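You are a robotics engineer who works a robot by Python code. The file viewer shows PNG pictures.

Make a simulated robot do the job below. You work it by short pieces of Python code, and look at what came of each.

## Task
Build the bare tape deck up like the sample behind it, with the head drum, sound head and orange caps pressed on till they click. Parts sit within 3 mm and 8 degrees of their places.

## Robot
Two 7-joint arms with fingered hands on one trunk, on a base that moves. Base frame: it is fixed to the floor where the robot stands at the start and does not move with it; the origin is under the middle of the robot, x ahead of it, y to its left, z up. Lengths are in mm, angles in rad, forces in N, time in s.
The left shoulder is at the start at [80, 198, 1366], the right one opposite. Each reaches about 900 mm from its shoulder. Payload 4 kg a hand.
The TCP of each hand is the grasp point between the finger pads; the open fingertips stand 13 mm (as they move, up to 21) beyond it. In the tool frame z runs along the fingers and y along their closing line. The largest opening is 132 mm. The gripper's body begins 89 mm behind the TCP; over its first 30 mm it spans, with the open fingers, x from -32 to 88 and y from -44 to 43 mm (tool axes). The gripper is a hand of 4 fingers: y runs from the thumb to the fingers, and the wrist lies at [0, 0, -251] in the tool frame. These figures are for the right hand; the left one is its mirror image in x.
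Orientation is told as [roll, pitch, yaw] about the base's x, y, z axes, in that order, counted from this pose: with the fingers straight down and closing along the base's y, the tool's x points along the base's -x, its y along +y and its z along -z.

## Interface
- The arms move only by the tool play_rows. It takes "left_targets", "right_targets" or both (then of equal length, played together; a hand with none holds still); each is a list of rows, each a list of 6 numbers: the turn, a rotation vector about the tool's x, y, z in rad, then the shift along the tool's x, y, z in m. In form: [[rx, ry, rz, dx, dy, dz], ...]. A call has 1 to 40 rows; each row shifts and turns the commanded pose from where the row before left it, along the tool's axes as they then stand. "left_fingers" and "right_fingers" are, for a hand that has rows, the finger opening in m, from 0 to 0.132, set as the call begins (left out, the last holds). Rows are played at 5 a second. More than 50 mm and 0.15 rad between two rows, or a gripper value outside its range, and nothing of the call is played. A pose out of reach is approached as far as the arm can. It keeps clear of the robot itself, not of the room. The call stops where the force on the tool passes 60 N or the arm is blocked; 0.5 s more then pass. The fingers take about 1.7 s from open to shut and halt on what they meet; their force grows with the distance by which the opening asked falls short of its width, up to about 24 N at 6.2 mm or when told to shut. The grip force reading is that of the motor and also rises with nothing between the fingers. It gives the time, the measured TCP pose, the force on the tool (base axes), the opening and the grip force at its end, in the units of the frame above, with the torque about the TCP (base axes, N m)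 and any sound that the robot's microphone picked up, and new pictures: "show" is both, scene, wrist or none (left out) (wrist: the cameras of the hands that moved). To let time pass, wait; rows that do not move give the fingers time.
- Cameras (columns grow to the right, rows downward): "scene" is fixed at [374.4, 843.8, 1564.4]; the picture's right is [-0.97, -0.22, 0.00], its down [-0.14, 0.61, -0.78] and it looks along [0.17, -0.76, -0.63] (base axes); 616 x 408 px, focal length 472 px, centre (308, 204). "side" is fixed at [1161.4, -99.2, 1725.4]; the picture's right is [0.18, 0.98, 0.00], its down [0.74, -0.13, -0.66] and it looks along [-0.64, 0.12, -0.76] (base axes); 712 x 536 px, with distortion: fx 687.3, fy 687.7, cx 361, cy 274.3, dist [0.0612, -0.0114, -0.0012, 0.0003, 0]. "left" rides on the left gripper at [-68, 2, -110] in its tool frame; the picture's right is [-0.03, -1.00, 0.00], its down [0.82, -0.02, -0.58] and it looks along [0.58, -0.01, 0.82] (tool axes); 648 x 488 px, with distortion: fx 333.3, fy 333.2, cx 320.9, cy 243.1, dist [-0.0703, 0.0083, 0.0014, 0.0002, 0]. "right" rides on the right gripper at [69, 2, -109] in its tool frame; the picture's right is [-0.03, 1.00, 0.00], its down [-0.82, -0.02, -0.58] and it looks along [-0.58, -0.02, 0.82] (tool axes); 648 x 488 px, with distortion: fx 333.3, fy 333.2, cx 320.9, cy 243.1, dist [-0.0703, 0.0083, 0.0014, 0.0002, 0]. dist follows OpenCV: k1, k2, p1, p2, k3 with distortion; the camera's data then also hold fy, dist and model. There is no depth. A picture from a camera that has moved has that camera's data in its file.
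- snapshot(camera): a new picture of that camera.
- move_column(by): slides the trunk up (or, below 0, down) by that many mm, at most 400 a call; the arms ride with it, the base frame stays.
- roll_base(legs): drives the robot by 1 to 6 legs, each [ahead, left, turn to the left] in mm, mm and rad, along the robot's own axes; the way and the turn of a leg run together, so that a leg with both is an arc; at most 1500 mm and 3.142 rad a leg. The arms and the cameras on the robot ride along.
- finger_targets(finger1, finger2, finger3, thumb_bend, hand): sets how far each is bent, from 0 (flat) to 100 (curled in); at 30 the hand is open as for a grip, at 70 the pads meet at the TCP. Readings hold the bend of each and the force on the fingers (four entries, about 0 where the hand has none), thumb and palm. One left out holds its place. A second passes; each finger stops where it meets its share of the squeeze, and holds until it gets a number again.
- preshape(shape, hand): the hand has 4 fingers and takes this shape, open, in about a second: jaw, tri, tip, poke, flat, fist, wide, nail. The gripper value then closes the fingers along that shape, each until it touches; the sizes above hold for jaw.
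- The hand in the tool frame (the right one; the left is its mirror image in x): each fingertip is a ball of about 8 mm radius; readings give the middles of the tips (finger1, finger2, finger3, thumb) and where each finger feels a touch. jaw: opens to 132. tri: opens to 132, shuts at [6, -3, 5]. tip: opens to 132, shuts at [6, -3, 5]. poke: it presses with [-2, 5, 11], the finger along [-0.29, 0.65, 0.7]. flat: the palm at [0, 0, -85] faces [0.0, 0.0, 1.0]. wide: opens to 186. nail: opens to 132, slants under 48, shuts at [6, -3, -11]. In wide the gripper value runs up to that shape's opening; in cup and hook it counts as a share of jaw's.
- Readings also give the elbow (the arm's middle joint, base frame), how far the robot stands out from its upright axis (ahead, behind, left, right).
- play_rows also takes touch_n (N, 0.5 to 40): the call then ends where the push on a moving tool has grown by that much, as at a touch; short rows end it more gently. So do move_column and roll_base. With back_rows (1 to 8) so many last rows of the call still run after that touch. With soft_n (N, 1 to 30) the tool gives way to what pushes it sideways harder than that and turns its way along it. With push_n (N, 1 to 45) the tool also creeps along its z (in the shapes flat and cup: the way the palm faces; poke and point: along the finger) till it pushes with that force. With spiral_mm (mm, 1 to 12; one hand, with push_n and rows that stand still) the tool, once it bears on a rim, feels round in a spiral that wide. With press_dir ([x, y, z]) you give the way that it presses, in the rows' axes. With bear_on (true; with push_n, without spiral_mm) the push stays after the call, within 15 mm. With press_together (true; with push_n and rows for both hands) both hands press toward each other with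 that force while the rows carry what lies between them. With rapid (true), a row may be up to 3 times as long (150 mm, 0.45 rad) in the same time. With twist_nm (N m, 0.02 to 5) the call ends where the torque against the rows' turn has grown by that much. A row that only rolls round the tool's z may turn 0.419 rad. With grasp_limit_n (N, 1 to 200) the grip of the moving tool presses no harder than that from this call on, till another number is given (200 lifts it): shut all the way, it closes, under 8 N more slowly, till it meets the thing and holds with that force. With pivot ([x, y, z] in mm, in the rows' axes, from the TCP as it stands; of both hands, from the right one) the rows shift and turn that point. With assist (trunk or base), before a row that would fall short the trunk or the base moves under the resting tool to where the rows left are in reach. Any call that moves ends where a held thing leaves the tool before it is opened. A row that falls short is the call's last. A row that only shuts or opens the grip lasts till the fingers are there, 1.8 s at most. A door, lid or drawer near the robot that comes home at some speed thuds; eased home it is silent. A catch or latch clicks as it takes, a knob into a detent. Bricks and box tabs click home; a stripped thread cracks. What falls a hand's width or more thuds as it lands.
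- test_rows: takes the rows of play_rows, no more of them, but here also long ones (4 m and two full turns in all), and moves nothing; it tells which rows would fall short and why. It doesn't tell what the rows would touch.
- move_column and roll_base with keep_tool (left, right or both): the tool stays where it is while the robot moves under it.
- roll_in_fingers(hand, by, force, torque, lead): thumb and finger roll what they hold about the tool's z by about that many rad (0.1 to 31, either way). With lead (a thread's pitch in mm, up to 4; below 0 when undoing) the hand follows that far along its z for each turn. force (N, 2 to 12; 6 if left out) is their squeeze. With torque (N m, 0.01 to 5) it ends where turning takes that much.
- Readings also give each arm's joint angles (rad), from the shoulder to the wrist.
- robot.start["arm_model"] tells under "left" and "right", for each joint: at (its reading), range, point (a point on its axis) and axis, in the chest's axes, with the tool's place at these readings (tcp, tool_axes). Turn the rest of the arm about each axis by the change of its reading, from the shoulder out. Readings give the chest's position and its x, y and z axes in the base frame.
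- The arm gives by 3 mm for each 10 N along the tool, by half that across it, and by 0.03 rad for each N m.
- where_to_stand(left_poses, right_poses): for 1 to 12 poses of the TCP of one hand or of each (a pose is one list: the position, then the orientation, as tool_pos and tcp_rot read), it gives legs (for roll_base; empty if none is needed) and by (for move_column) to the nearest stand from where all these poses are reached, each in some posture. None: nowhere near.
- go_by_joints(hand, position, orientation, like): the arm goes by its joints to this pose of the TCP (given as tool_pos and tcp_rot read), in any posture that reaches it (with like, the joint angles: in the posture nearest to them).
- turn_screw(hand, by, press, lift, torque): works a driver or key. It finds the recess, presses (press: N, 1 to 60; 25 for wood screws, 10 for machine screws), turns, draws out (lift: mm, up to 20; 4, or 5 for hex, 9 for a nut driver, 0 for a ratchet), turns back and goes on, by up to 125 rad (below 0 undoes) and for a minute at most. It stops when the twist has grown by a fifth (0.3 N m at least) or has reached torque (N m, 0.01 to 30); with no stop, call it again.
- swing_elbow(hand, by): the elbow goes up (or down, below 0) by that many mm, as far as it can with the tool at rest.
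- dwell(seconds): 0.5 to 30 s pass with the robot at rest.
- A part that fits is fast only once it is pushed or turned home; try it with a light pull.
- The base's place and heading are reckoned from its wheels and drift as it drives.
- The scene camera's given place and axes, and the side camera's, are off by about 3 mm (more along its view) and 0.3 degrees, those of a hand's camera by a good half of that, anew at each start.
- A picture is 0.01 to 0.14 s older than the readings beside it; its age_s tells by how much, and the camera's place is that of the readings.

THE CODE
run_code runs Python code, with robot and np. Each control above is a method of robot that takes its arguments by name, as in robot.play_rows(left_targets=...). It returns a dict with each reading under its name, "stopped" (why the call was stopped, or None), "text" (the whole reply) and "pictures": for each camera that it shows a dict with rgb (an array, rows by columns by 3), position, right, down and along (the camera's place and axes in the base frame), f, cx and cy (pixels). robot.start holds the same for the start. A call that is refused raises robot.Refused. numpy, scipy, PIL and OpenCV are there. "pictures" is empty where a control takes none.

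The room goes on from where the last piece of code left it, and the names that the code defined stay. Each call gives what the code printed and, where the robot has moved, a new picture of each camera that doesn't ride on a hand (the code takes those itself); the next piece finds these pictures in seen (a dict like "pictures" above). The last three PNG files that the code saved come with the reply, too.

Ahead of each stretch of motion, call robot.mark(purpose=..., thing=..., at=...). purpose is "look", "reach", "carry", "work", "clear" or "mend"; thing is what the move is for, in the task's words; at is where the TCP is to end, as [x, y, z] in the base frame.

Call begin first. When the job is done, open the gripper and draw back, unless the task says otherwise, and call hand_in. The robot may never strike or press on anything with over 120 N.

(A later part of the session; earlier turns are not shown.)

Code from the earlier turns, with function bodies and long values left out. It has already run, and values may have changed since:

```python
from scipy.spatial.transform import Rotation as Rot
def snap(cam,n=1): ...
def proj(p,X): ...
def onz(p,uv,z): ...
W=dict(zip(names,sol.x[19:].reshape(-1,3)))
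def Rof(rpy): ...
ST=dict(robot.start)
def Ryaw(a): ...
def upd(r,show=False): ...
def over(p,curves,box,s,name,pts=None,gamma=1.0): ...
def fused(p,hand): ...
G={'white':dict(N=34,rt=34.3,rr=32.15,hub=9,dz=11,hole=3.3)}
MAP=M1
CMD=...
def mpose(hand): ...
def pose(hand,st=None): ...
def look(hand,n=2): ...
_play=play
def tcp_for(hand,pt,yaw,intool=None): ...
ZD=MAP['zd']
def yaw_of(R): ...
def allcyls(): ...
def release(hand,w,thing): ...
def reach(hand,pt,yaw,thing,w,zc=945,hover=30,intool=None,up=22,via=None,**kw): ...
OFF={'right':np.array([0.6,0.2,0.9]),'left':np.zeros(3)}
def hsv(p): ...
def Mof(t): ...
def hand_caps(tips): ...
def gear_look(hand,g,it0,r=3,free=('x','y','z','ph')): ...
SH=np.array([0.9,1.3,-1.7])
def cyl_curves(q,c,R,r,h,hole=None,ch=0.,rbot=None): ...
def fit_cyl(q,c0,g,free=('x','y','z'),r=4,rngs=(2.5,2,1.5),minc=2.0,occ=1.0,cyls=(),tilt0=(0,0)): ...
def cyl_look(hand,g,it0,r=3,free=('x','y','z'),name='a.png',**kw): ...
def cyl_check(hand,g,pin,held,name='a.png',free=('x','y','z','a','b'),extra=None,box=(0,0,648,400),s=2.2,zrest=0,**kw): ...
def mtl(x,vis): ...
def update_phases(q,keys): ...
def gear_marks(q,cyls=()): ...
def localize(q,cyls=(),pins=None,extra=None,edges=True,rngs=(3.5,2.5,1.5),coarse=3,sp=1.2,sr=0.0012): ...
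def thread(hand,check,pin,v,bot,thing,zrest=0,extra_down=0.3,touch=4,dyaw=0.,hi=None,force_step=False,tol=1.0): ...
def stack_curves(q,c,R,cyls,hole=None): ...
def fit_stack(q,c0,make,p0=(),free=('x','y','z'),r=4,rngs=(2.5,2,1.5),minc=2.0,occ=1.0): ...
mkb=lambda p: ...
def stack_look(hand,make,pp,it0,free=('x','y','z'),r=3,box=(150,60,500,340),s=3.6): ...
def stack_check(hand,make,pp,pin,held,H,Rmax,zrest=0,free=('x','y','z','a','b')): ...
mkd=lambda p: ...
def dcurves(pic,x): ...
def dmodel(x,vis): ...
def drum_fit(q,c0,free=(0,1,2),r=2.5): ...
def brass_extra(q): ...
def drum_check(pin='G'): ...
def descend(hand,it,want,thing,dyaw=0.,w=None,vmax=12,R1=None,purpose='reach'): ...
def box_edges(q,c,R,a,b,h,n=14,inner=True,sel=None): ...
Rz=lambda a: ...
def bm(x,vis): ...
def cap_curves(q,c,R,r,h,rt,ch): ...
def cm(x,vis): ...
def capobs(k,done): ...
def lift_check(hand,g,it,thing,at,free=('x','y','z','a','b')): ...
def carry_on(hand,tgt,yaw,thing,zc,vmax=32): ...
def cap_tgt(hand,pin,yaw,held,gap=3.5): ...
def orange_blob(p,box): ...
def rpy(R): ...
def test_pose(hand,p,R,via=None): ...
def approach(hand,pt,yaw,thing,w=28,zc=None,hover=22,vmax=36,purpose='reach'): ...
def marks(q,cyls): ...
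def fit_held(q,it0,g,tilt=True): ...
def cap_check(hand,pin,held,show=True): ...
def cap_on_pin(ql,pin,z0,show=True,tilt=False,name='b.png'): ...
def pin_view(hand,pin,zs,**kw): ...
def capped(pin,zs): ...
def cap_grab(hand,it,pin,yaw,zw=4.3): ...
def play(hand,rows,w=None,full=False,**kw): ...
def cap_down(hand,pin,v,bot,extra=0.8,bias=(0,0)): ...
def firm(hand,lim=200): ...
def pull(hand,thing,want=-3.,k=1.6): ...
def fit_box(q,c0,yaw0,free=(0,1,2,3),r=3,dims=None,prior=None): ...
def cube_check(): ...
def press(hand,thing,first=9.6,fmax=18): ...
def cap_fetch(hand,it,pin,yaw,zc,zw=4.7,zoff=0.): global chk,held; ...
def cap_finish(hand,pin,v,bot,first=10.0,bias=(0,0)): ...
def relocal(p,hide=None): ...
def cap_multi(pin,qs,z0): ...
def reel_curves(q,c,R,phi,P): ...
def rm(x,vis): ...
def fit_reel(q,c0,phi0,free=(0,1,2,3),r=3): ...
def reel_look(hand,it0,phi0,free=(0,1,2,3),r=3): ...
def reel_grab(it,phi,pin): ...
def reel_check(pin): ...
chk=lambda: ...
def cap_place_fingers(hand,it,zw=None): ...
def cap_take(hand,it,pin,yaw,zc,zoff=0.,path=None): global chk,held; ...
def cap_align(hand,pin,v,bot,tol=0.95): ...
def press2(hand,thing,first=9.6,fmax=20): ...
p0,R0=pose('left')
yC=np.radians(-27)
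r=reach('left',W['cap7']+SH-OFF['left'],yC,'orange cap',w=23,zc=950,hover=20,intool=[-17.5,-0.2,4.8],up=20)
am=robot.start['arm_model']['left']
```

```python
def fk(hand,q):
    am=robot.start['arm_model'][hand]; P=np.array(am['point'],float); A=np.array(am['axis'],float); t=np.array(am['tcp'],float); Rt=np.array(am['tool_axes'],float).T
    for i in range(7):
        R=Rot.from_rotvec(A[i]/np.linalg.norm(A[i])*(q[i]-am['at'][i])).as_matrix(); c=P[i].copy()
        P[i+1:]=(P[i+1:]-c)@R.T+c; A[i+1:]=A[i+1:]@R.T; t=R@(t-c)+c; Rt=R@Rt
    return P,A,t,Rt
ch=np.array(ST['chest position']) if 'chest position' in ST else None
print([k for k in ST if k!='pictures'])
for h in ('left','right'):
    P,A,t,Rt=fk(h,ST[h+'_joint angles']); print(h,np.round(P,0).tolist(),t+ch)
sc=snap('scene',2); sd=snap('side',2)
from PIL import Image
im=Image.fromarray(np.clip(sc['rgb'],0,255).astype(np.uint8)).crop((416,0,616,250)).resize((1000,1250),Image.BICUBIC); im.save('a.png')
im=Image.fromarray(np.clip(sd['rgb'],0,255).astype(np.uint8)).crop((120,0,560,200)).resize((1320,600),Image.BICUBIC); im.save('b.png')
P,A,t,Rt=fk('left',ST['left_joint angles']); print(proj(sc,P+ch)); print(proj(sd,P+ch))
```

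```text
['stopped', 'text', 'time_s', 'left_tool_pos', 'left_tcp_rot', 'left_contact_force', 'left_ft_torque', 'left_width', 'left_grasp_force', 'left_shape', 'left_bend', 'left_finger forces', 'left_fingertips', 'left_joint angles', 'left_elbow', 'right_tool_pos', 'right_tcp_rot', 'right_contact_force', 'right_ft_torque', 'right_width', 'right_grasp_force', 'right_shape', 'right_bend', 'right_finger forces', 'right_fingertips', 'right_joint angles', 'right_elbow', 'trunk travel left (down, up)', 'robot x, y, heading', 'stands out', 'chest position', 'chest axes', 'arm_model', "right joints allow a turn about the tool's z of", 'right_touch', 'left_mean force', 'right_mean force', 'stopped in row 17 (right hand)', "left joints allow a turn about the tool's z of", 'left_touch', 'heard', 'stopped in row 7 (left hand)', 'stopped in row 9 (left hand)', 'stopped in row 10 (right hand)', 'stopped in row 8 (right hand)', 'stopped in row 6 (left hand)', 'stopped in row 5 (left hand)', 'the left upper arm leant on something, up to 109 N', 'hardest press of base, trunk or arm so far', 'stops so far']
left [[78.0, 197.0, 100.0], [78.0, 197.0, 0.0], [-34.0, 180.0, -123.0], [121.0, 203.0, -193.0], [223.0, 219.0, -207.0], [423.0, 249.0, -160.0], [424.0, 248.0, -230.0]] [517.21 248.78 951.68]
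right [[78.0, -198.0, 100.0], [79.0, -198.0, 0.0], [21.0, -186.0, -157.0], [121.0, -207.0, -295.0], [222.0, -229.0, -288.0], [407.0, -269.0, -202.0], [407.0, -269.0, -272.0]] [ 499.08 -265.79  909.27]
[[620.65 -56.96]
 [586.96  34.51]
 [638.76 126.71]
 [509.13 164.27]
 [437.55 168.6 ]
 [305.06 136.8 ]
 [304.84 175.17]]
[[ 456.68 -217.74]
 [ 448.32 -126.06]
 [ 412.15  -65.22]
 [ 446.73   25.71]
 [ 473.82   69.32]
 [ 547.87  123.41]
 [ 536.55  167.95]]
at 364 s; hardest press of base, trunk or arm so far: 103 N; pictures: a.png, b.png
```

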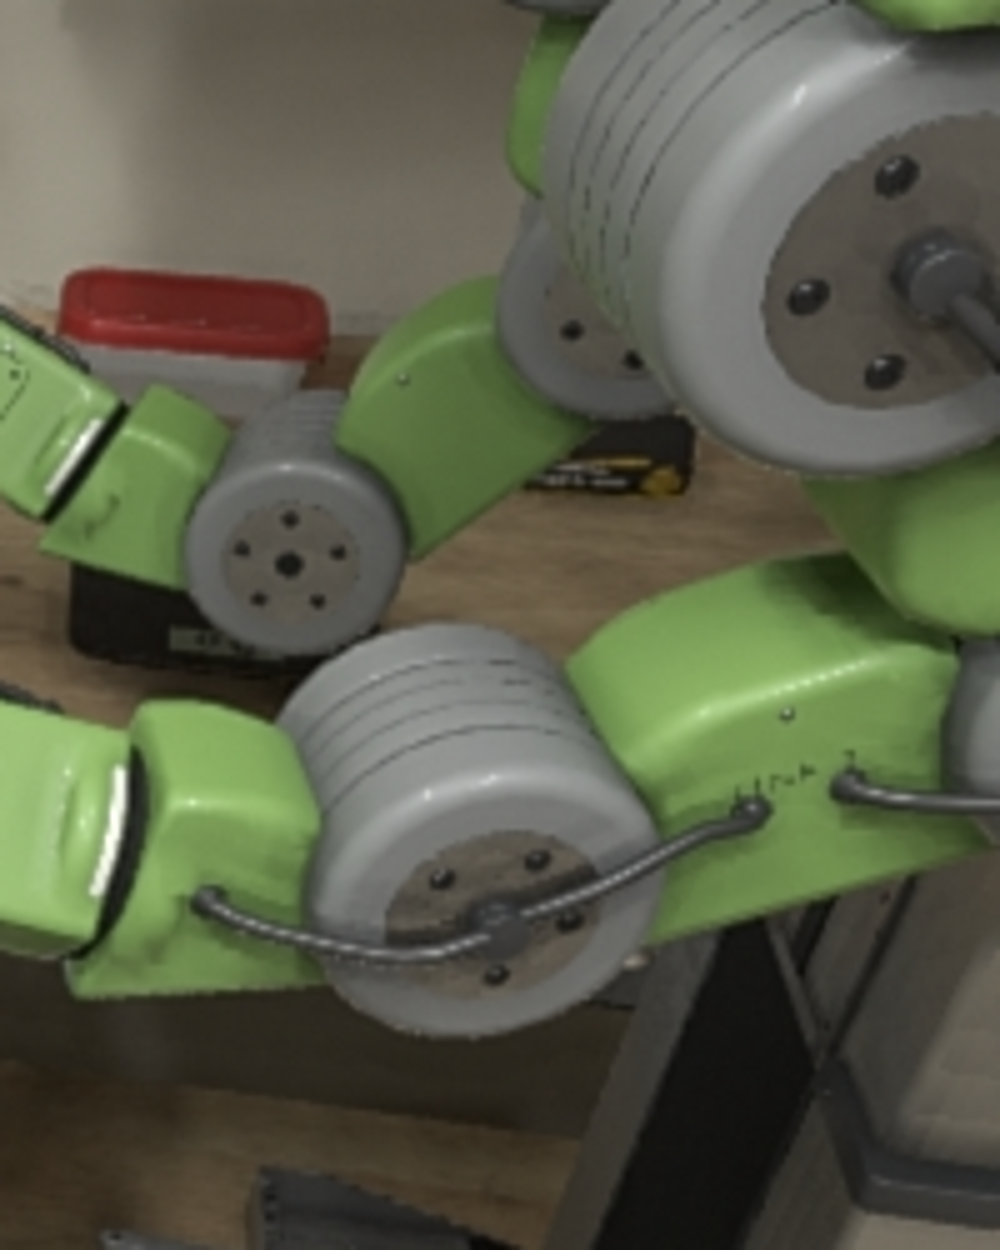

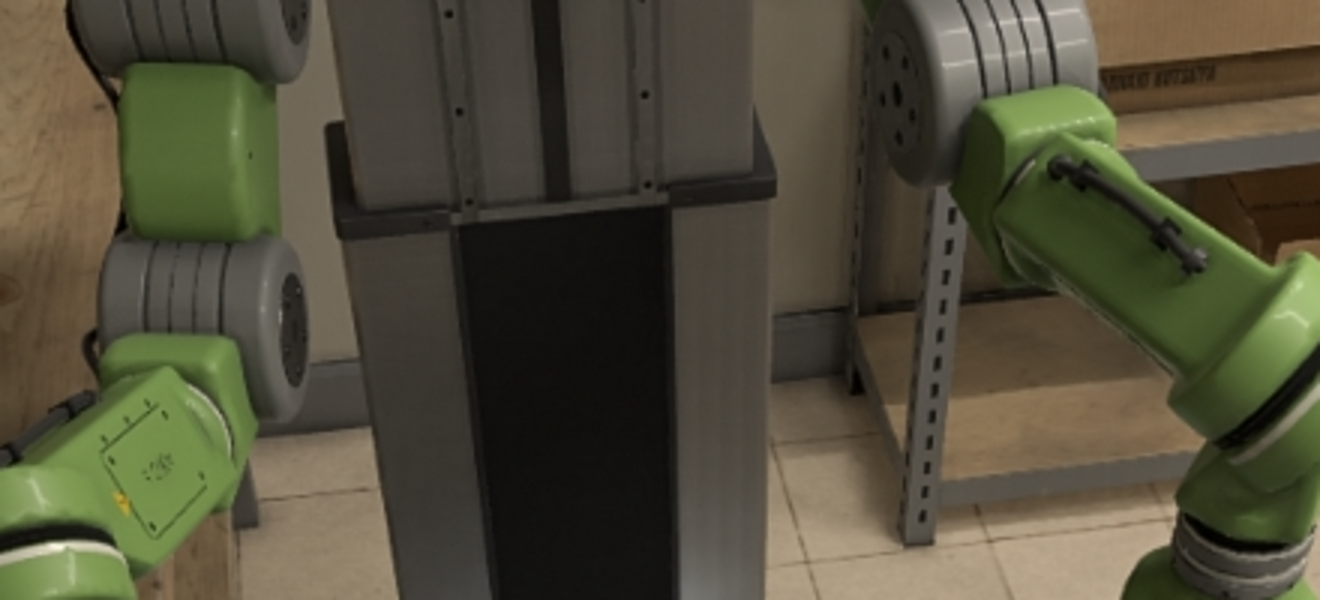

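```python
from scipy.optimize import least_squares
def ik(hand,p,R,q0,fix=None,chest=None):
    chest=np.array(ST['chest position']) if chest is None else np.array(chest)
    def f(q):
        P,A,t,Rt=fk(hand,q); e=np.r_[(t+chest-p),200*Rot.from_matrix(R.T@Rt).as_rotvec()]
        return np.r_[e,[300*(q[fix[0]]-fix[1])] if fix else [],0.05*(q-q0)]
    s=least_squares(f,np.array(q0,float)); return s.x,np.abs(s.fun[:6]).max()
def colgap(hand,q,rad=64,hw=60,xf=-64,yw=128):
    P,A,t,Rt=fk(hand,q); a=A[2]/np.linalg.norm(A[2]); u=np.cross(a,[0,0,1.]); u/=np.linalg.norm(u); best=1e9
    for j in (2,3):
        for s in np.linspace(-hw,hw,13):
            for w in np.linspace(-rad,rad,17):
                X=P[j]+a*s+u*w; dx=X[0]-xf; dy=abs(X[1])-yw
                best=min(best,np.hypot(max(dx,0),max(dy,0)) if max(dx,dy)>0 else max(dx,dy))
    return best
qL=np.array(ST['left_joint angles']); print('now',colgap('left',qL),'right',colgap('right',ST['right_joint angles']))
print('column corners',[np.round(onz(sd,np.array(uv,float),z),0) for z in (900,1000,1100) for uv in ((232,72),(378,60))])
for bx in (0,-90):
    chest=np.array(ST['chest position'])+[bx,0,0]
    for nm,c,y in (('cap7',W['cap7']+SH,-27),('cap6',W['cap6']+SH,-22),('cap5',W['cap5']+SH,-90),('cap5',W['cap5']+SH,-20),('C',np.r_[MAP['xy']['C'],ZD+28],-27),('E',np.r_[MAP['xy']['E'],ZD+42],-90)):
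        for dz in (0,60):
            tp=tcp_for('left',c,np.radians(y),[-17.5,0,5])+[0,0,dz]; out=[]
            for q3 in (1.65,1.3,0.9,0.6):
                q,e=ik('left',tp,Ryaw(np.radians(y)),qL,(2,q3),chest); out.append('q2 %.2f gap %.0f elb %.0f q6 %.2f%s'%(q[1],colgap('left',q),fk('left',q)[0][3][2]+chest[2],q[5],'' if e<0.5 else ' X'))
            print(bx,nm,y,dz,' | '.join(out))
```

```text
now -17.14422529931754 right 31.22557818410614
column corners [array([[-147., -142.,  900.]]), array([[-138.,  171.,  900.]]), array([[  12., -137., 1000.]]), array([[  19.,  138., 1000.]]), array([[ 170., -131., 1100.]]), array([[ 177.,  105., 1100.]])]
0 cap7 -27 0 q2 -1.00 gap -34 elb 1160 q6 -1.98 | q2 -0.81 gap -20 elb 1116 q6 -2.20 | q2 -0.58 gap 4 elb 1075 q6 -2.44 | q2 -0.41 gap 28 elb 1051 q6 -2.61
0 cap7 -27 60 q2 -0.99 gap -33 elb 1160 q6 -2.28 | q2 -0.77 gap -15 elb 1116 q6 -2.57 | q2 -0.52 gap 12 elb 1075 q6 -3.14 X | q2 -0.39 gap 30 elb 1051 q6 -3.14 X
0 cap6 -22 0 q2 -0.99 gap -29 elb 1160 q6 -1.98 | q2 -0.81 gap -26 elb 1116 q6 -2.20 | q2 -0.58 gap -0 elb 1075 q6 -2.44 | q2 -0.40 gap 23 elb 1051 q6 -2.61
0 cap6 -22 60 q2 -0.99 gap -29 elb 1160 q6 -2.28 | q2 -0.76 gap -23 elb 1116 q6 -2.57 | q2 -0.52 gap 6 elb 1075 q6 -3.14 X | q2 -0.39 gap 25 elb 1051 q6 -3.14 X
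0 cap5 -90 0 q2 -1.01 gap 12 elb 1161 q6 -1.98 | q2 -0.82 gap 12 elb 1116 q6 -2.20 | q2 -0.59 gap 12 elb 1075 q6 -2.44 | q2 -0.41 gap 16 elb 1051 q6 -2.61
0 cap5 -90 60 q2 -1.00 gap 12 elb 1160 q6 -2.28 | q2 -0.77 gap 12 elb 1116 q6 -2.57 | q2 -0.53 gap 12 elb 1075 q6 -3.14 X | q2 -0.40 gap 17 elb 1051 q6 -3.14 X
0 cap5 -20 0 q2 -1.09 gap 18 elb 1162 q6 -1.97 | q2 -0.88 gap 18 elb 1117 q6 -2.19 | q2 -0.64 gap 18 elb 1075 q6 -2.43 | q2 -0.46 gap 18 elb 1051 q6 -2.61
0 cap5 -20 60 q2 -1.08 gap 18 elb 1162 q6 -2.28 | q2 -0.84 gap 18 elb 1116 q6 -2.57 | q2 -0.58 gap 18 elb 1075 q6 -3.14 X | q2 -0.45 gap 18 elb 1052 q6 -3.14 X
0 C -27 0 q2 -0.17 gap 63 elb 1218 q6 -1.83 | q2 -0.18 gap 63 elb 1158 q6 -2.12 | q2 -0.05 gap 69 elb 1112 q6 -2.37 | q2 0.08 gap 80 elb 1088 q6 -2.53
0 C -27 60 q2 -0.20 gap 63 elb 1214 q6 -2.14 | q2 -0.15 gap 64 elb 1162 q6 -2.43 | q2 0.01 gap 73 elb 1120 q6 -2.77 | q2 0.13 gap 86 elb 1097 q6 -3.14 X
0 E -90 0 q2 -0.32 gap 36 elb 1199 q6 -1.98 | q2 -0.26 gap 40 elb 1147 q6 -2.25 | q2 -0.10 gap 57 elb 1104 q6 -2.51 | q2 0.03 gap 77 elb 1081 q6 -2.69
0 E -90 60 q2 -0.31 gap 36 elb 1200 q6 -2.28 | q2 -0.21 gap 44 elb 1153 q6 -2.59 | q2 -0.04 gap 66 elb 1113 q6 -3.14 X | q2 0.05 gap 80 elb 1086 q6 -3.14 X
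-90 cap7 -27 0 q2 -0.56 gap 3 elb 1175 q6 -1.91 | q2 -0.46 gap 18 elb 1127 q6 -2.14 | q2 -0.29 gap 45 elb 1085 q6 -2.37 | q2 -0.14 gap 69 elb 1062 q6 -2.52
-90 cap7 -27 60 q2 -0.57 gap 2 elb 1174 q6 -2.21 | q2 -0.43 gap 23 elb 1130 q6 -2.47 | q2 -0.23 gap 54 elb 1090 q6 -2.82 | q2 -0.10 gap 76 elb 1067 q6 -3.14 X
-90 cap6 -22 0 q2 -0.54 gap 2 elb 1177 q6 -1.90 | q2 -0.44 gap 15 elb 1129 q6 -2.13 | q2 -0.27 gap 42 elb 1087 q6 -2.36 | q2 -0.13 gap 66 elb 1064 q6 -2.51
-90 cap6 -22 60 q2 -0.55 gap 1 elb 1176 q6 -2.20 | q2 -0.41 gap 20 elb 1131 q6 -2.46 | q2 -0.22 gap 51 elb 1092 q6 -2.80 | q2 -0.08 gap 74 elb 1068 q6 -3.14 X
-90 cap5 -90 0 q2 -0.55 gap 11 elb 1176 q6 -1.90 | q2 -0.45 gap 12 elb 1128 q6 -2.14 | q2 -0.28 gap 33 elb 1086 q6 -2.37 | q2 -0.13 gap 56 elb 1063 q6 -2.52
-90 cap5 -90 60 q2 -0.55 gap 11 elb 1176 q6 -2.20 | q2 -0.42 gap 15 elb 1131 q6 -2.46 | q2 -0.22 gap 42 elb 1091 q6 -2.81 | q2 -0.09 gap 64 elb 1068 q6 -3.14 X
-90 cap5 -20 0 q2 -0.63 gap 16 elb 1170 q6 -1.93 | q2 -0.52 gap 16 elb 1124 q6 -2.16 | q2 -0.33 gap 26 elb 1082 q6 -2.39 | q2 -0.18 gap 47 elb 1059 q6 -2.55
-90 cap5 -20 60 q2 -0.64 gap 16 elb 1170 q6 -2.23 | q2 -0.48 gap 16 elb 1126 q6 -2.50 | q2 -0.28 gap 33 elb 1086 q6 -2.87 | q2 -0.14 gap 53 elb 1062 q6 -3.14 X
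-90 C -27 0 q2 0.26 gap 104 elb 1286 q6 -1.40 X | q2 0.44 gap 129 elb 1275 q6 -1.55 X | q2 0.31 gap 110 elb 1177 q6 -2.02 | q2 0.38 gap 120 elb 1143 q6 -2.19
-90 C -27 60 q2 0.37 gap 119 elb 1309 q6 -1.60 X | q2 0.35 gap 116 elb 1254 q6 -1.94 | q2 0.32 gap 112 elb 1181 q6 -2.32 | q2 0.41 gap 125 elb 1151 q6 -2.50
-90 E -90 0 q2 0.28 gap 116 elb 1291 q6 -1.48 X | q2 0.27 gap 116 elb 1238 q6 -1.81 | q2 0.24 gap 111 elb 1163 q6 -2.16 | q2 0.33 gap 125 elb 1133 q6 -2.33
-90 E -90 60 q2 0.39 gap 133 elb 1314 q6 -1.68 X | q2 0.23 gap 109 elb 1229 q6 -2.13 | q2 0.28 gap 116 elb 1171 q6 -2.46 | q2 0.38 gap 132 elb 1144 q6 -2.67
at 364 s; hardest press of base, trunk or arm so far: 103 N; pictures: none, as the robot has not moved
```

```python
robot.mark(purpose='mend',thing='orange cap',at=list(mpose('left')[0]))
r=upd(robot.roll_base(legs=[[-105,0,0]],keep_tool='both'))
print('\n'.join(l for l in r['text'].split('\n') if not any(k in l for k in ('finger','bend','shape','torque'))))
print('gaps',colgap('left',ST['left_joint angles']),colgap('right',ST['right_joint angles']))
sc=snap('scene',2); print(orange_blob(sc,(400,325,540,407)))
```

```text
time_s: 367.0
left_tool_pos: [519.1, 250.6, 950.2]
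left_tcp_rot: [0.002, -0.009, -0.653]
left_contact_force: [-0.5, 0.1, -0.7]
left_width: 21.9
left_grasp_force: 0.1
left_joint angles: [0.117, -0.15, 1.398, 0.525, 0.784, -2.201, 1.578]
left_elbow: [210.6, 212.9, 1173.8]
right_tool_pos: [502.3, -266.2, 908.1]
right_tcp_rot: [0.008, 0.001, -0.468]
right_contact_force: [0.7, 0.3, -0.8]
right_width: 27.7
right_grasp_force: 0.1
right_joint angles: [0.164, 0.051, 0.62, 1.271, 2.152, 2.517, 0.881]
right_elbow: [207.3, -220.6, 1086.1]
the left upper arm leant on something, up to 37 N
trunk travel left (down, up): [-771.0, 69.0]
robot x, y, heading: [-11.6, 0.9, 0.004]
stands out: [615.0, 275.0, 313.0, 334.0]
chest position: [-10.7, -0.8, 1360.1]
chest axes: [[1.0, 0.0014, -0.0023], [-0.0014, 1.0, 0.0], [0.0023, 0.0, 1.0]]
hardest press of base, trunk or arm so far: 103 N
stops so far: 1
gaps 60.63443466527084 96.89855993040968
(array([461.23, 370.58]), np.float64(4595.0))
at 367 s; hardest press of base, trunk or arm so far: 103 N; pictures: scene, side
```

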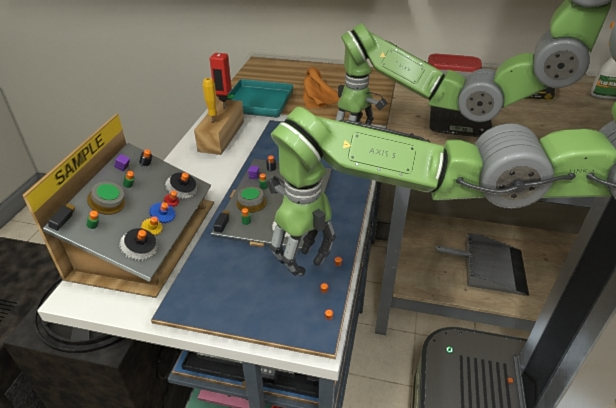

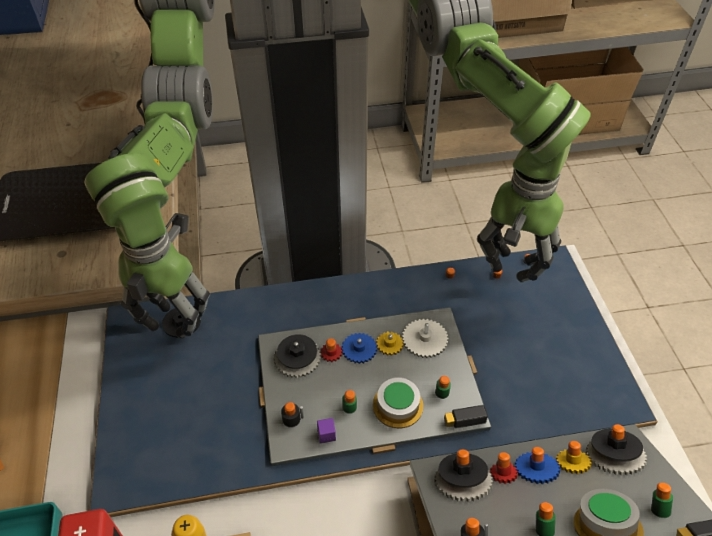

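```python
def simpath(hand,q0,poses,chest=None,wt=None):
    chest=np.array(ST['chest position']) if chest is None else np.array(chest); q=np.array(q0,float); rng=np.array(robot.start['arm_model'][hand]['range']); out=[]
    P,A,t,Rt=fk(hand,q); off=poses[0][0]-(t+chest); Ro=poses[0][1]@Rt.T
    wt=np.ones(7) if wt is None else np.array(wt,float)
    for p,R in poses[1:]:
        for it in range(8):
            P,A,t,Rt=fk(hand,q); e=np.r_[(p-off-chest-t)/1000,Rot.from_matrix(R@(Ro@Rt).T).as_rotvec()]
            J=np.vstack([np.cross(A,(t-P)/1000).T,A.T]); w=wt.copy()
            for k in range(2):
                dq=w*(J.T@np.linalg.solve((J*w)@J.T+1e-6*np.eye(6),e)); bad=((q+dq>rng[:,1]+0.02)&(dq>0))|((q+dq<rng[:,0])&(dq<0))
                if not bad.any(): break
                w[bad]=1e-6
            q=q+dq*min(1,0.15/max(1e-9,np.abs(dq).max()))
        out.append(q.copy())
    return np.array(out)
def line(p0,R0,p1,R1,n=12):
    rv=Rot.from_matrix(R0.T@R1).as_rotvec()
    return [(np.array(p0)+(np.array(p1)-p0)*s,R0@Rot.from_rotvec(rv*s).as_matrix()) for s in np.linspace(0,1,n)]
Q=simpath('left',[-0.155,0.152,1.126,0.365,0.663,-2.0,1.428],line(np.array([671,118.,916]),Ryaw(-0.959),np.array([519.4,248.6,948.8]),Ryaw(-0.653)),chest=[92,0,1366]); print(Q[-1])
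Q=simpath('left',[0.15,-0.744,1.682,0.859,0.81,-2.241,1.571],line(np.array([519.4,248.6,948.8]),Ryaw(-0.653),np.array([621,250,951]),Ryaw(-0.653)),chest=[92,0,1363]); print(Q[-1],ST['left_joint angles'])
tp=tcp_for('left',W['cap7']+SH,yC,[-17.5,0,5])
Q=simpath('left',ST['left_joint angles'],line(*pose('left'),tp,Ryaw(yC))); print(Q[-1],[round(colgap('left',q)) for q in Q])
print(robot.test_rows(left_targets=[[0,0,0,0,0,0.01]])['text'])
sc=snap('scene',3)
im=Image.fromarray(np.clip(sc['rgb'],0,255).astype(np.uint8)).crop((410,320,560,408)).resize((1350,792),Image.BICUBIC); im.save('a.png')
```

```text
[ 0.15 -0.73  1.67  0.86  0.81 -2.24  1.57]
[ 0.12 -0.17  1.42  0.52  0.78 -2.2   1.57] [0.117, -0.15, 1.398, 0.525, 0.784, -2.201, 1.578]
[ 0.31 -0.45  1.41  0.73  0.7  -2.07  1.49] [56, 51, 47, 42, 38, 35, 31, 28, 25, 22, 19]
every row is in reach
left fingertips at the last pose, as now bent (base frame): [[545.0, 254.0, 934.0], [517.0, 276.0, 935.0], [493.0, 245.0, 934.0], [521.0, 223.0, 935.0]]
at 367 s; hardest press of base, trunk or arm so far: 103 N; pictures: scene, side, a.png
```

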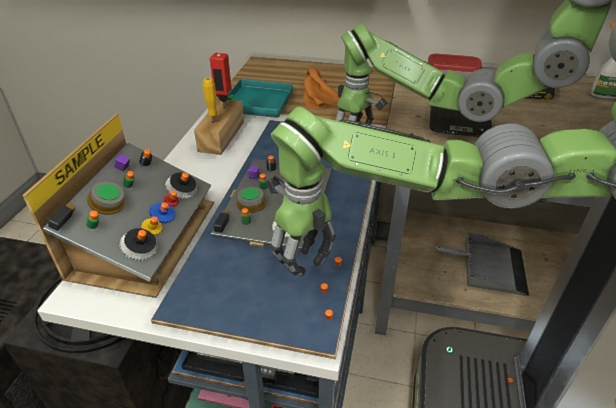

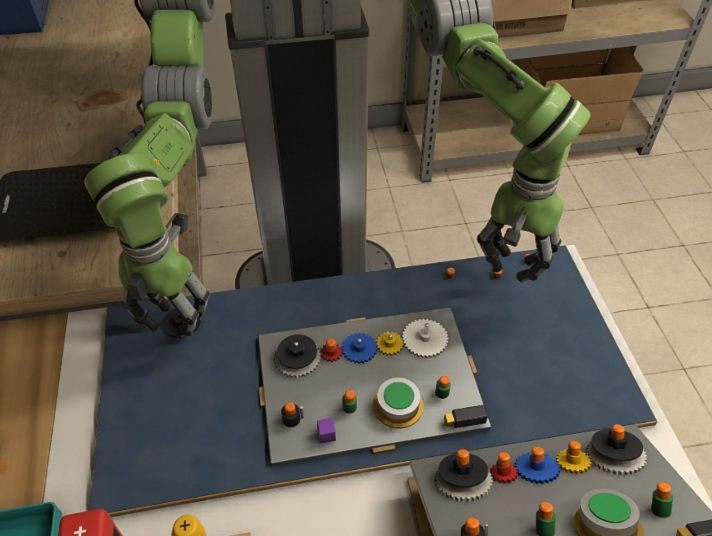

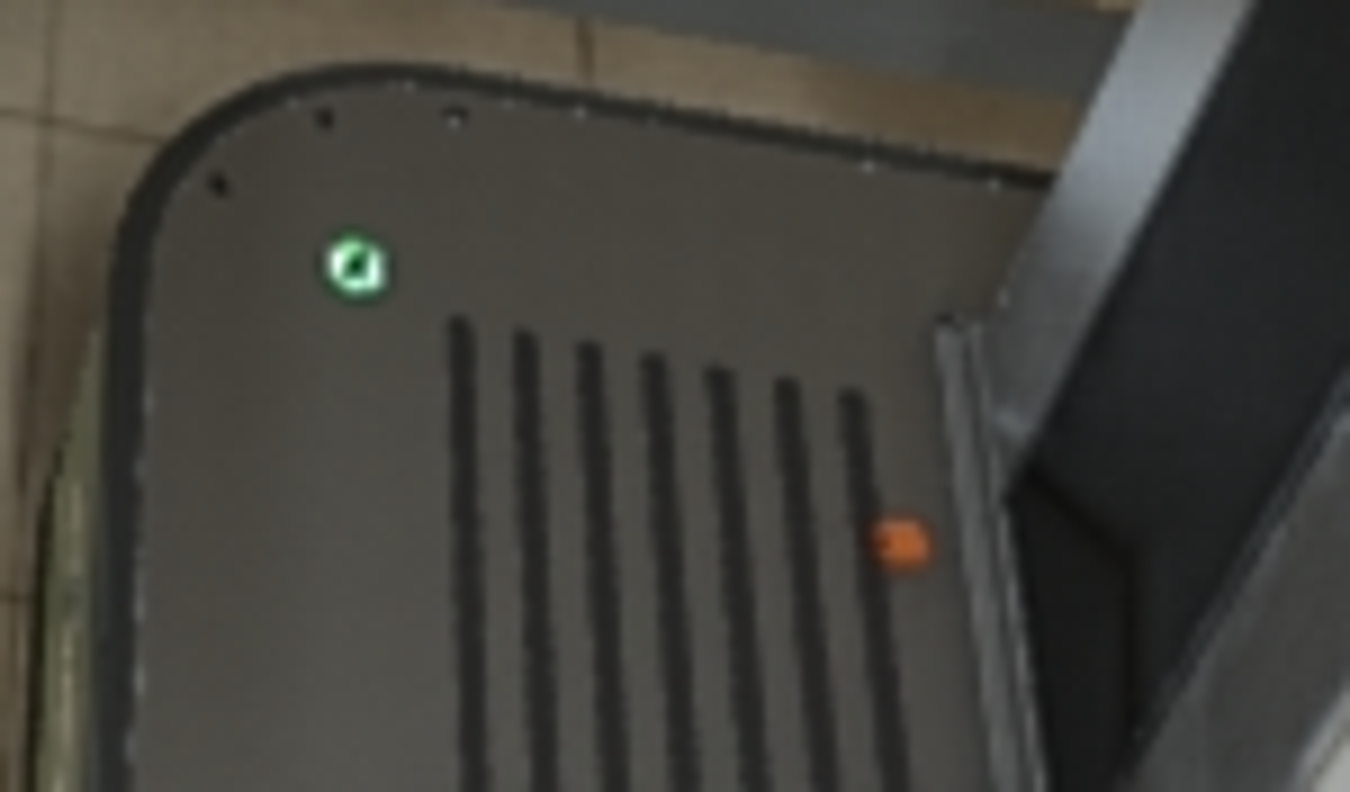

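```python
_play0=_play
def rows_poses(hand,rows):
    p,R=pose(hand); out=[(p.copy(),R.copy())]
    for x in rows:
        x=np.array(x,float); p=p+R@x[3:]*1000; R=R@Rot.from_rotvec(x[:3]).as_matrix(); out.append((p,R))
    return out
def _play(hand,rows,w=None,full=False,**kw):
    if np.abs(np.array(rows,float)).sum()>0.01:
        Q=simpath(hand,ST[hand+'_joint angles'],rows_poses(hand,rows)); g=min(colgap(hand,q) for q in Q)
        if g<25: print('  column gap %.0f'%g)
        if g<6: raise RuntimeError('upper arm too near the column')
    return _play0(hand,rows,w,full,**kw)
print(pose('left')[0],pose('right')[0])
```

```text
[519.4 248.6 948.8] [ 500.35 -266.03  909.39]
at 367 s; hardest press of base, trunk or arm so far: 103 N; pictures: none, as the robot has not moved
```

```python
for h,nm in (('left','a.png'),('right','b.png')):
    qa=fused(look(h,3),h); cy=allcyls()
    try:
        ql=localize(qa,cy,extra=lambda q:marks(q,cy),coarse=8,sp=6,sr=0.006)
        print(h,'tool',ql['tp'],'reading',mpose(h)[0],'cmd',pose(h)[0],'yaw',yaw_of(ql['tR']),yaw_of(pose(h)[1]))
        over(ql,ql['cs'],(0,0,648,488),2,nm,pts=ql['pts'])
    except Exception as e: print(h,e)
```

```text
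left need at least one array to concatenate
loc [ 0.08 -0.19 -2.41] [-0.18  0.61  0.68] (35, 0.11676915541158235) {'Ir': [-0.0, -0.01, 0.06]}
right tool [ 501.81 -266.33  906.21] reading [ 502.3 -266.2  908.1] cmd [ 500.35 -266.03  909.39] yaw -0.46765202655228033 -0.47123889803846897
at 367 s; hardest press of base, trunk or arm so far: 103 N; pictures: b.png
```

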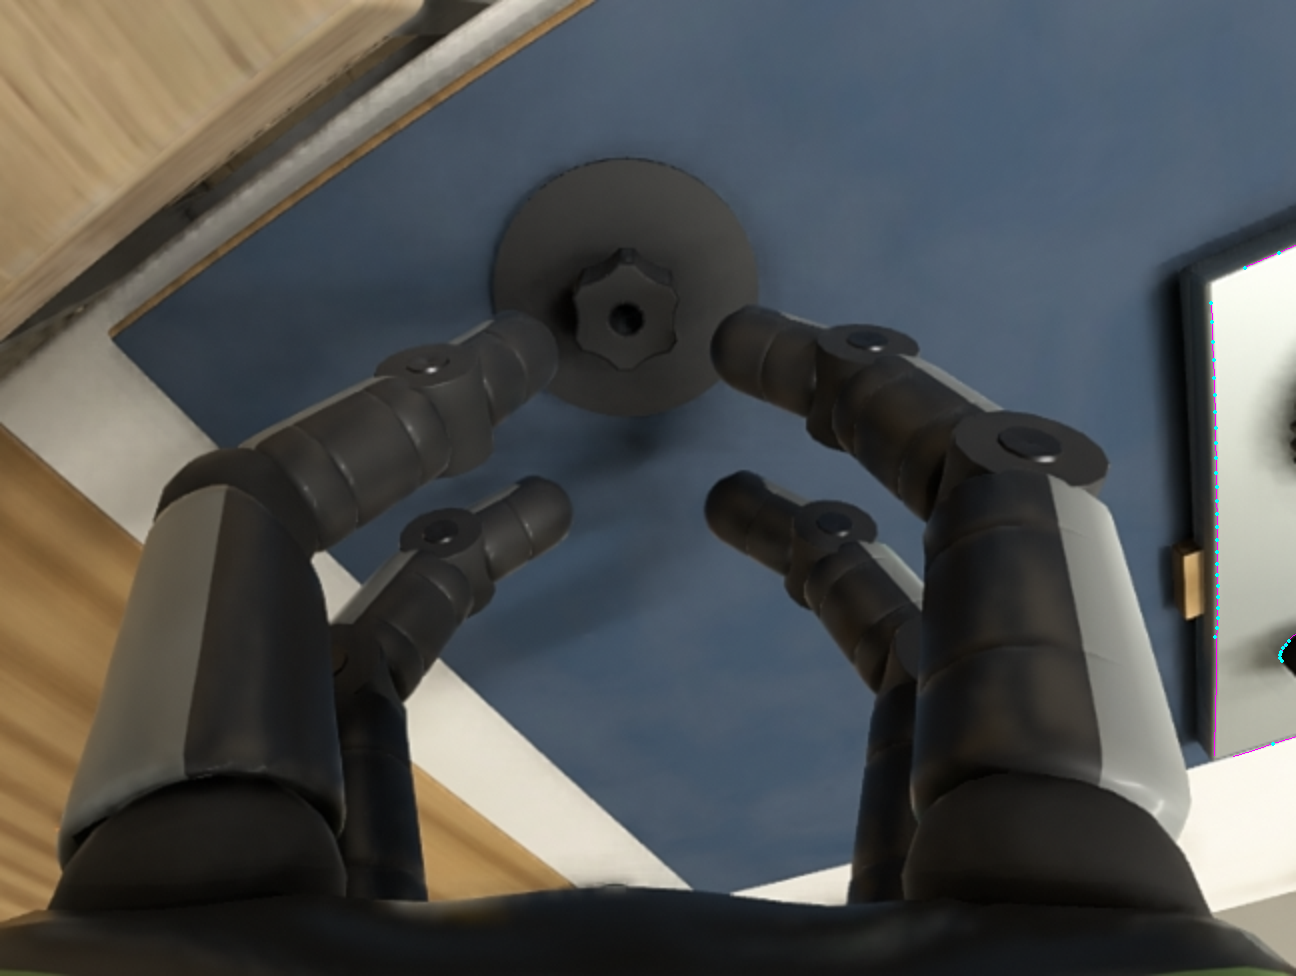

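```python
CMD['left']=[np.array([519.2,249.0,949.3]),Rof([0.002,-0.007,-0.653])]
r=reach('left',W['cap7']+SH-OFF['left']+[0,-1.5,2],yC,'orange cap',w=23,zc=935,hover=20,intool=[-17.5,-0.2,4.8],up=0,vmax=32); print(ST['left_joint angles'],colgap('left',ST['left_joint angles']))
q,v,it=cyl_look('left',G['cap'],[-17.5,-0.2,24.8],r=6)
```

```text
column gap 16
left pos [441.2, 318.1, 906.4] rot [0.0, -0.008, -0.476] F [0.1, 0.0, -0.3] w 21.9 gf 0.1 stopped: None
  >> left joints allow a turn about the tool's z of: [5.061, -1.571] | hardest press of base, trunk or arm so far: 103 N | stops so far: 1
  cmd [440.99 314.73 906.95] reading-cmd [ 0.21  3.37 -0.55]
[0.311, -0.473, 1.466, 0.73, 0.738, -2.124, 1.515] 16.41194513810521
(99, 0.16217933766211096) in tool [-17.53  -0.36  25.91] tilt [0. 0.] r,h,hole [ 7.03 11.5   0.  ]
at 369 s; hardest press of base, trunk or arm so far: 103 N; pictures: scene, side, a.png
```

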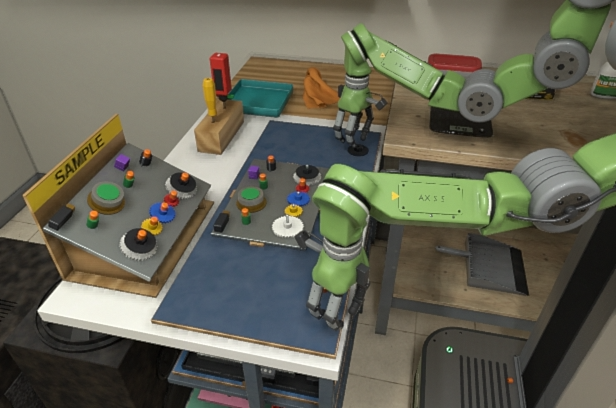

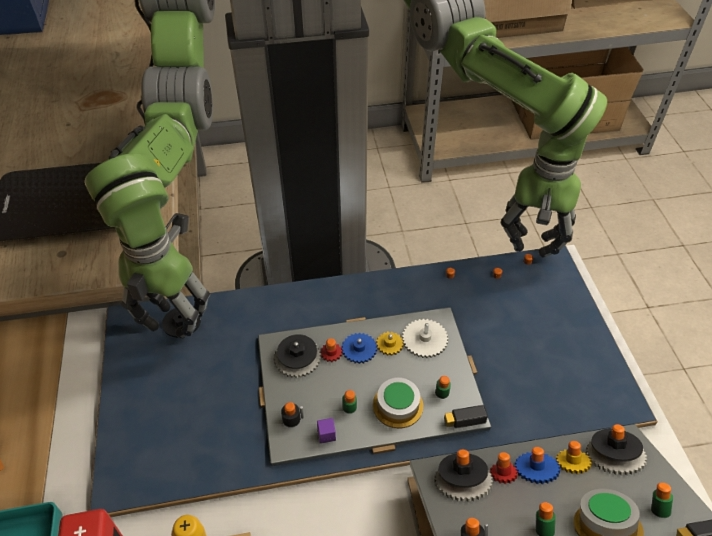

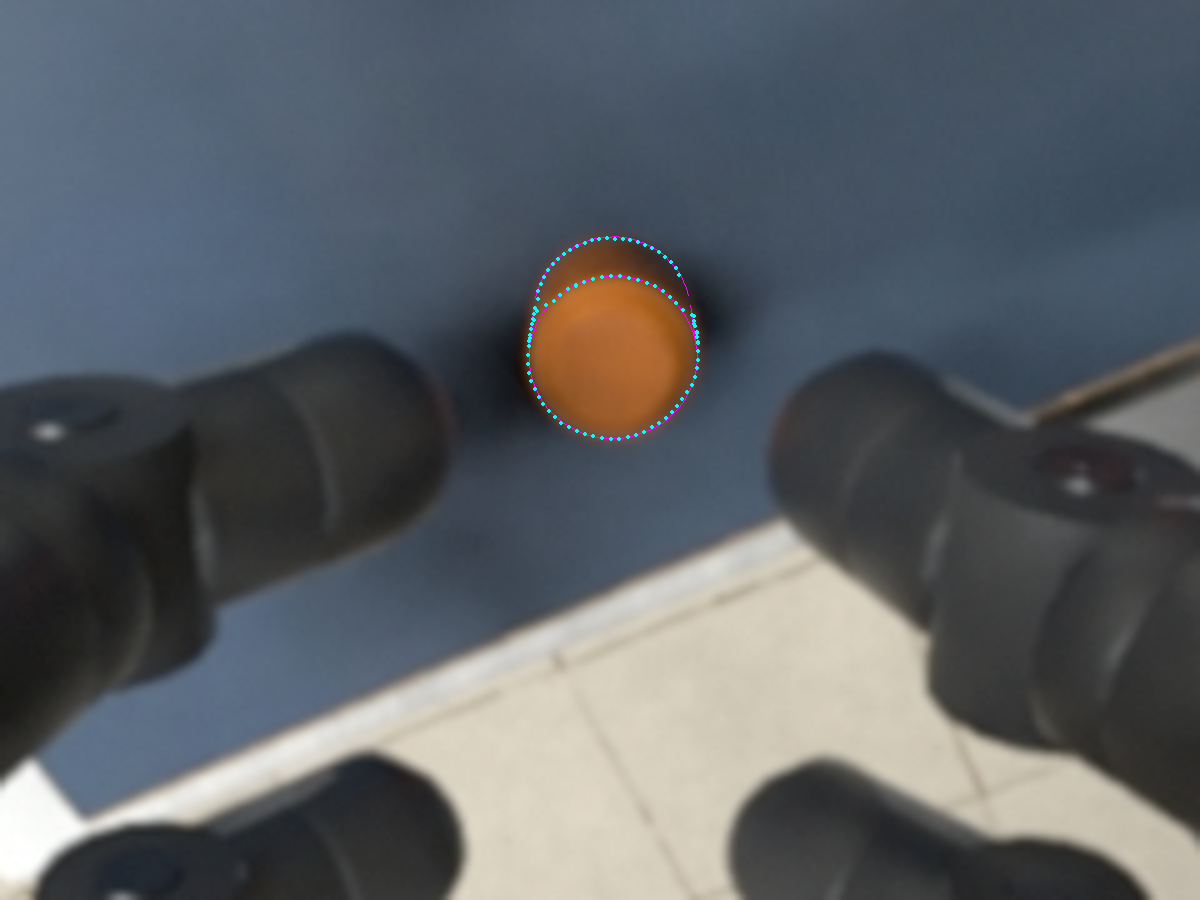

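```python
it=cap_place_fingers('left',it); print(it,ST['left_contact_force'])
```

```text
column gap 18
left pos [440.7, 314.8, 886.4] rot [-0.001, -0.007, -0.467] F [-0.2, 0.1, 0.6] w 22.2 gf 0.0 stopped: None
  >> left joints allow a turn about the tool's z of: [4.712, -1.571] | hardest press of base, trunk or arm so far: 103 N | stops so far: 1
  cmd [440.95 314.58 885.84] reading-cmd [-0.25  0.22  0.56]
(101, 0.17277485586603103) in tool [-17.42   1.01   5.44] tilt [0. 0.] r,h,hole [ 7.03 11.5   0.  ]
[-17.42   1.01   5.44] [-0.2, 0.1, 0.6]
at 370 s; hardest press of base, trunk or arm so far: 103 N; pictures: scene, side, a.png
```

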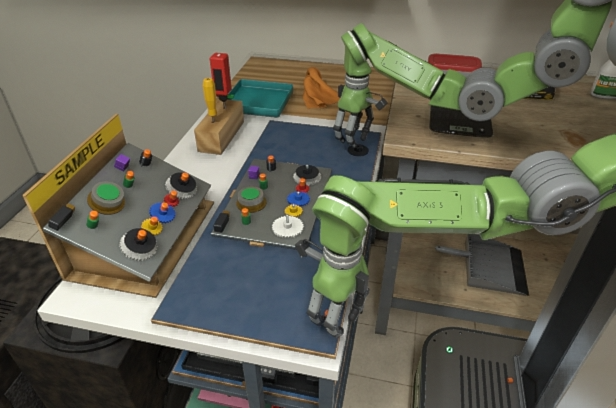

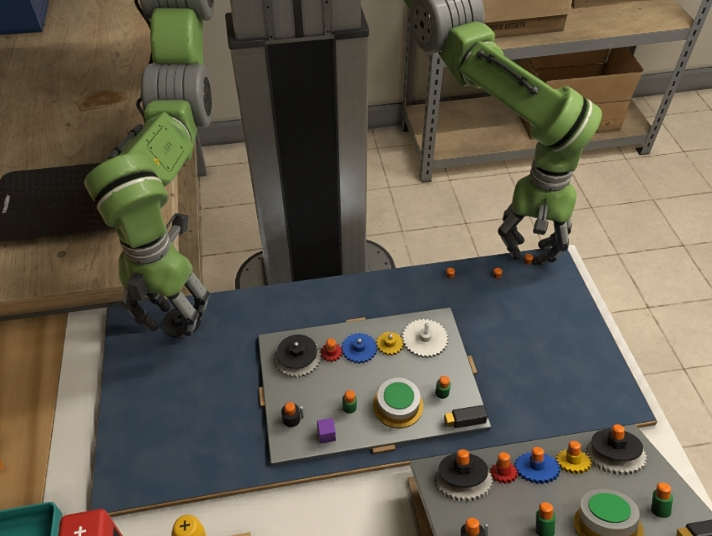

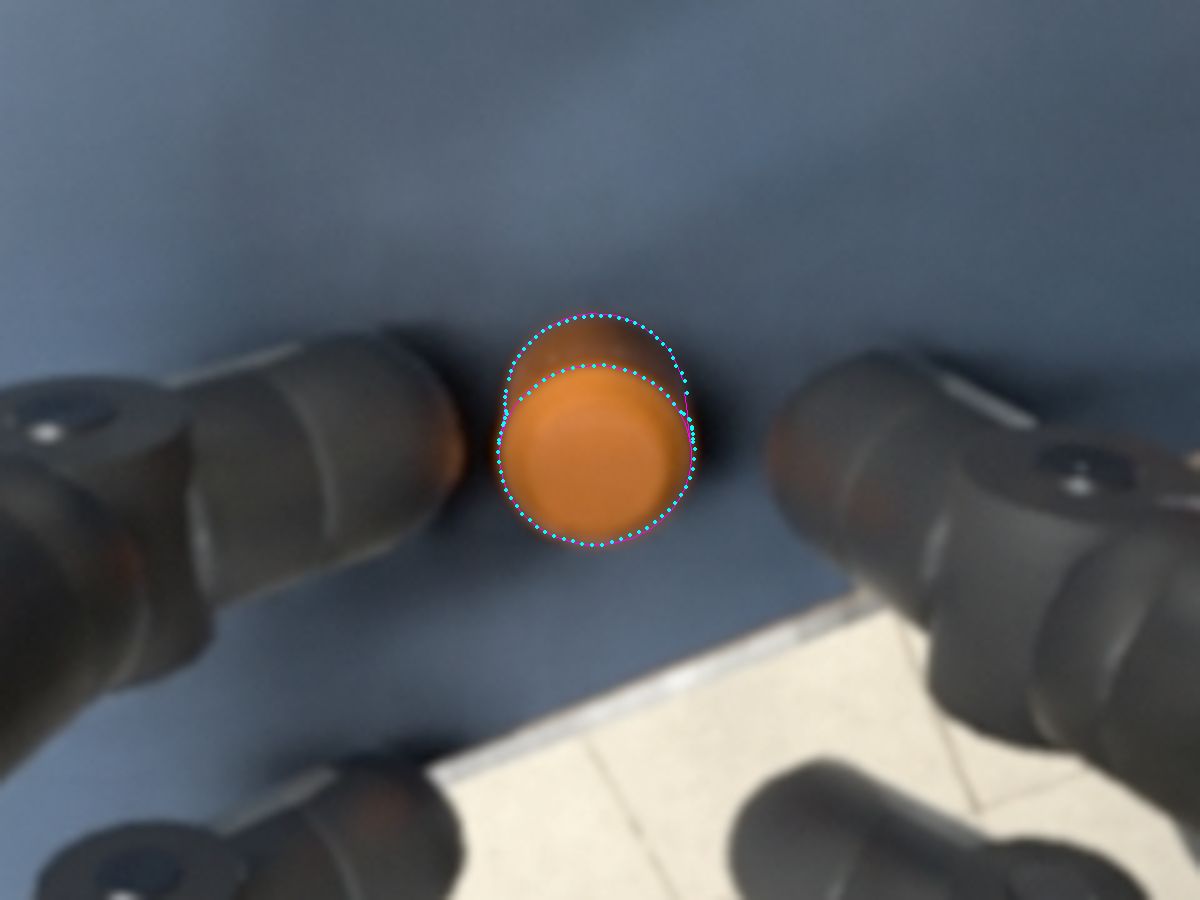

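```python
OFF['left']=np.array([1.0,1.2,0.5])
res=cap_take('left',it,'C',yC,945)
if res: ql,v,bot=res
```

```text
left pos [440.5, 314.6, 886.2] rot [-0.001, -0.007, -0.467] F [0.2, 0.2, 2.0] w 5.6 gf 5.1 stopped: None
  >> left joints allow a turn about the tool's z of: [4.712, -1.571] | hardest press of base, trunk or arm so far: 103 N | stops so far: 1
  cmd [440.95 314.58 885.84] reading-cmd [-0.45  0.02  0.36]
[[-17.7, 14.3, 5.0], [18.2, 7.3, 5.5], [17.5, -5.2, 6.0], [-18.5, -11.4, 4.5]] [5.2, 0.0, 0.0, 0.0, 4.0, 0.0] [[-18.7, 8.9, 7.2], None, None, [-18.5, -6.2, 5.1]]
  column gap 17
left pos [442.1, 315.7, 899.7] rot [-0.001, -0.007, -0.467] F [-0.6, -0.3, 0.3] w 5.6 gf 5.1 stopped: None
  >> left joints allow a turn about the tool's z of: [4.887, -1.571] | hardest press of base, trunk or arm so far: 103 N | stops so far: 1
  cmd [440.95 314.58 897.84] reading-cmd [1.15 1.12 1.86]
[4.1, 0.0, 0.1, 0.0, 4.3, 0.0] [[-17.8, 8.4, 4.7], None, None, [-18.1, -6.7, 4.9]]
(51, 0.10792479863267007) in tool [-17.05   1.     5.66] tilt [-0.79 -0.04] r,h,hole [ 7.03 11.5   0.  ]
held [-17.51   1.02   4.6 ] [-0.79  0.17] (56, 0.10602099627461573)
  column gap 14
left pos [572.0, 7.3, 925.2] rot [-0.001, -0.009, -0.467] F [0.6, 1.0, 3.0] w 0.0 gf 4.7 stopped: stopped in row 26 (left hand): the held thing left the tool; the commanded pose is now the measured one
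  >> left joints allow a turn about the tool's z of: [5.236, -0.873] | hardest press of base, trunk or arm so far: 103 N | stops so far: 1 | stopped in row 26 (left hand): the held thing left the tool; the commanded pose is now the measured one
  (commanded pose reset to the reading)
  cmd [572.    7.3 925.2] reading-cmd [0. 0. 0.]
[3.7, 0.1, 0.0, 0.0, 0.0, 0.0] [[-18.6, 3.5, 11.9], None, None, None]
at 380 s; hardest press of base, trunk or arm so far: 103 N; pictures: scene, side, a.png
```

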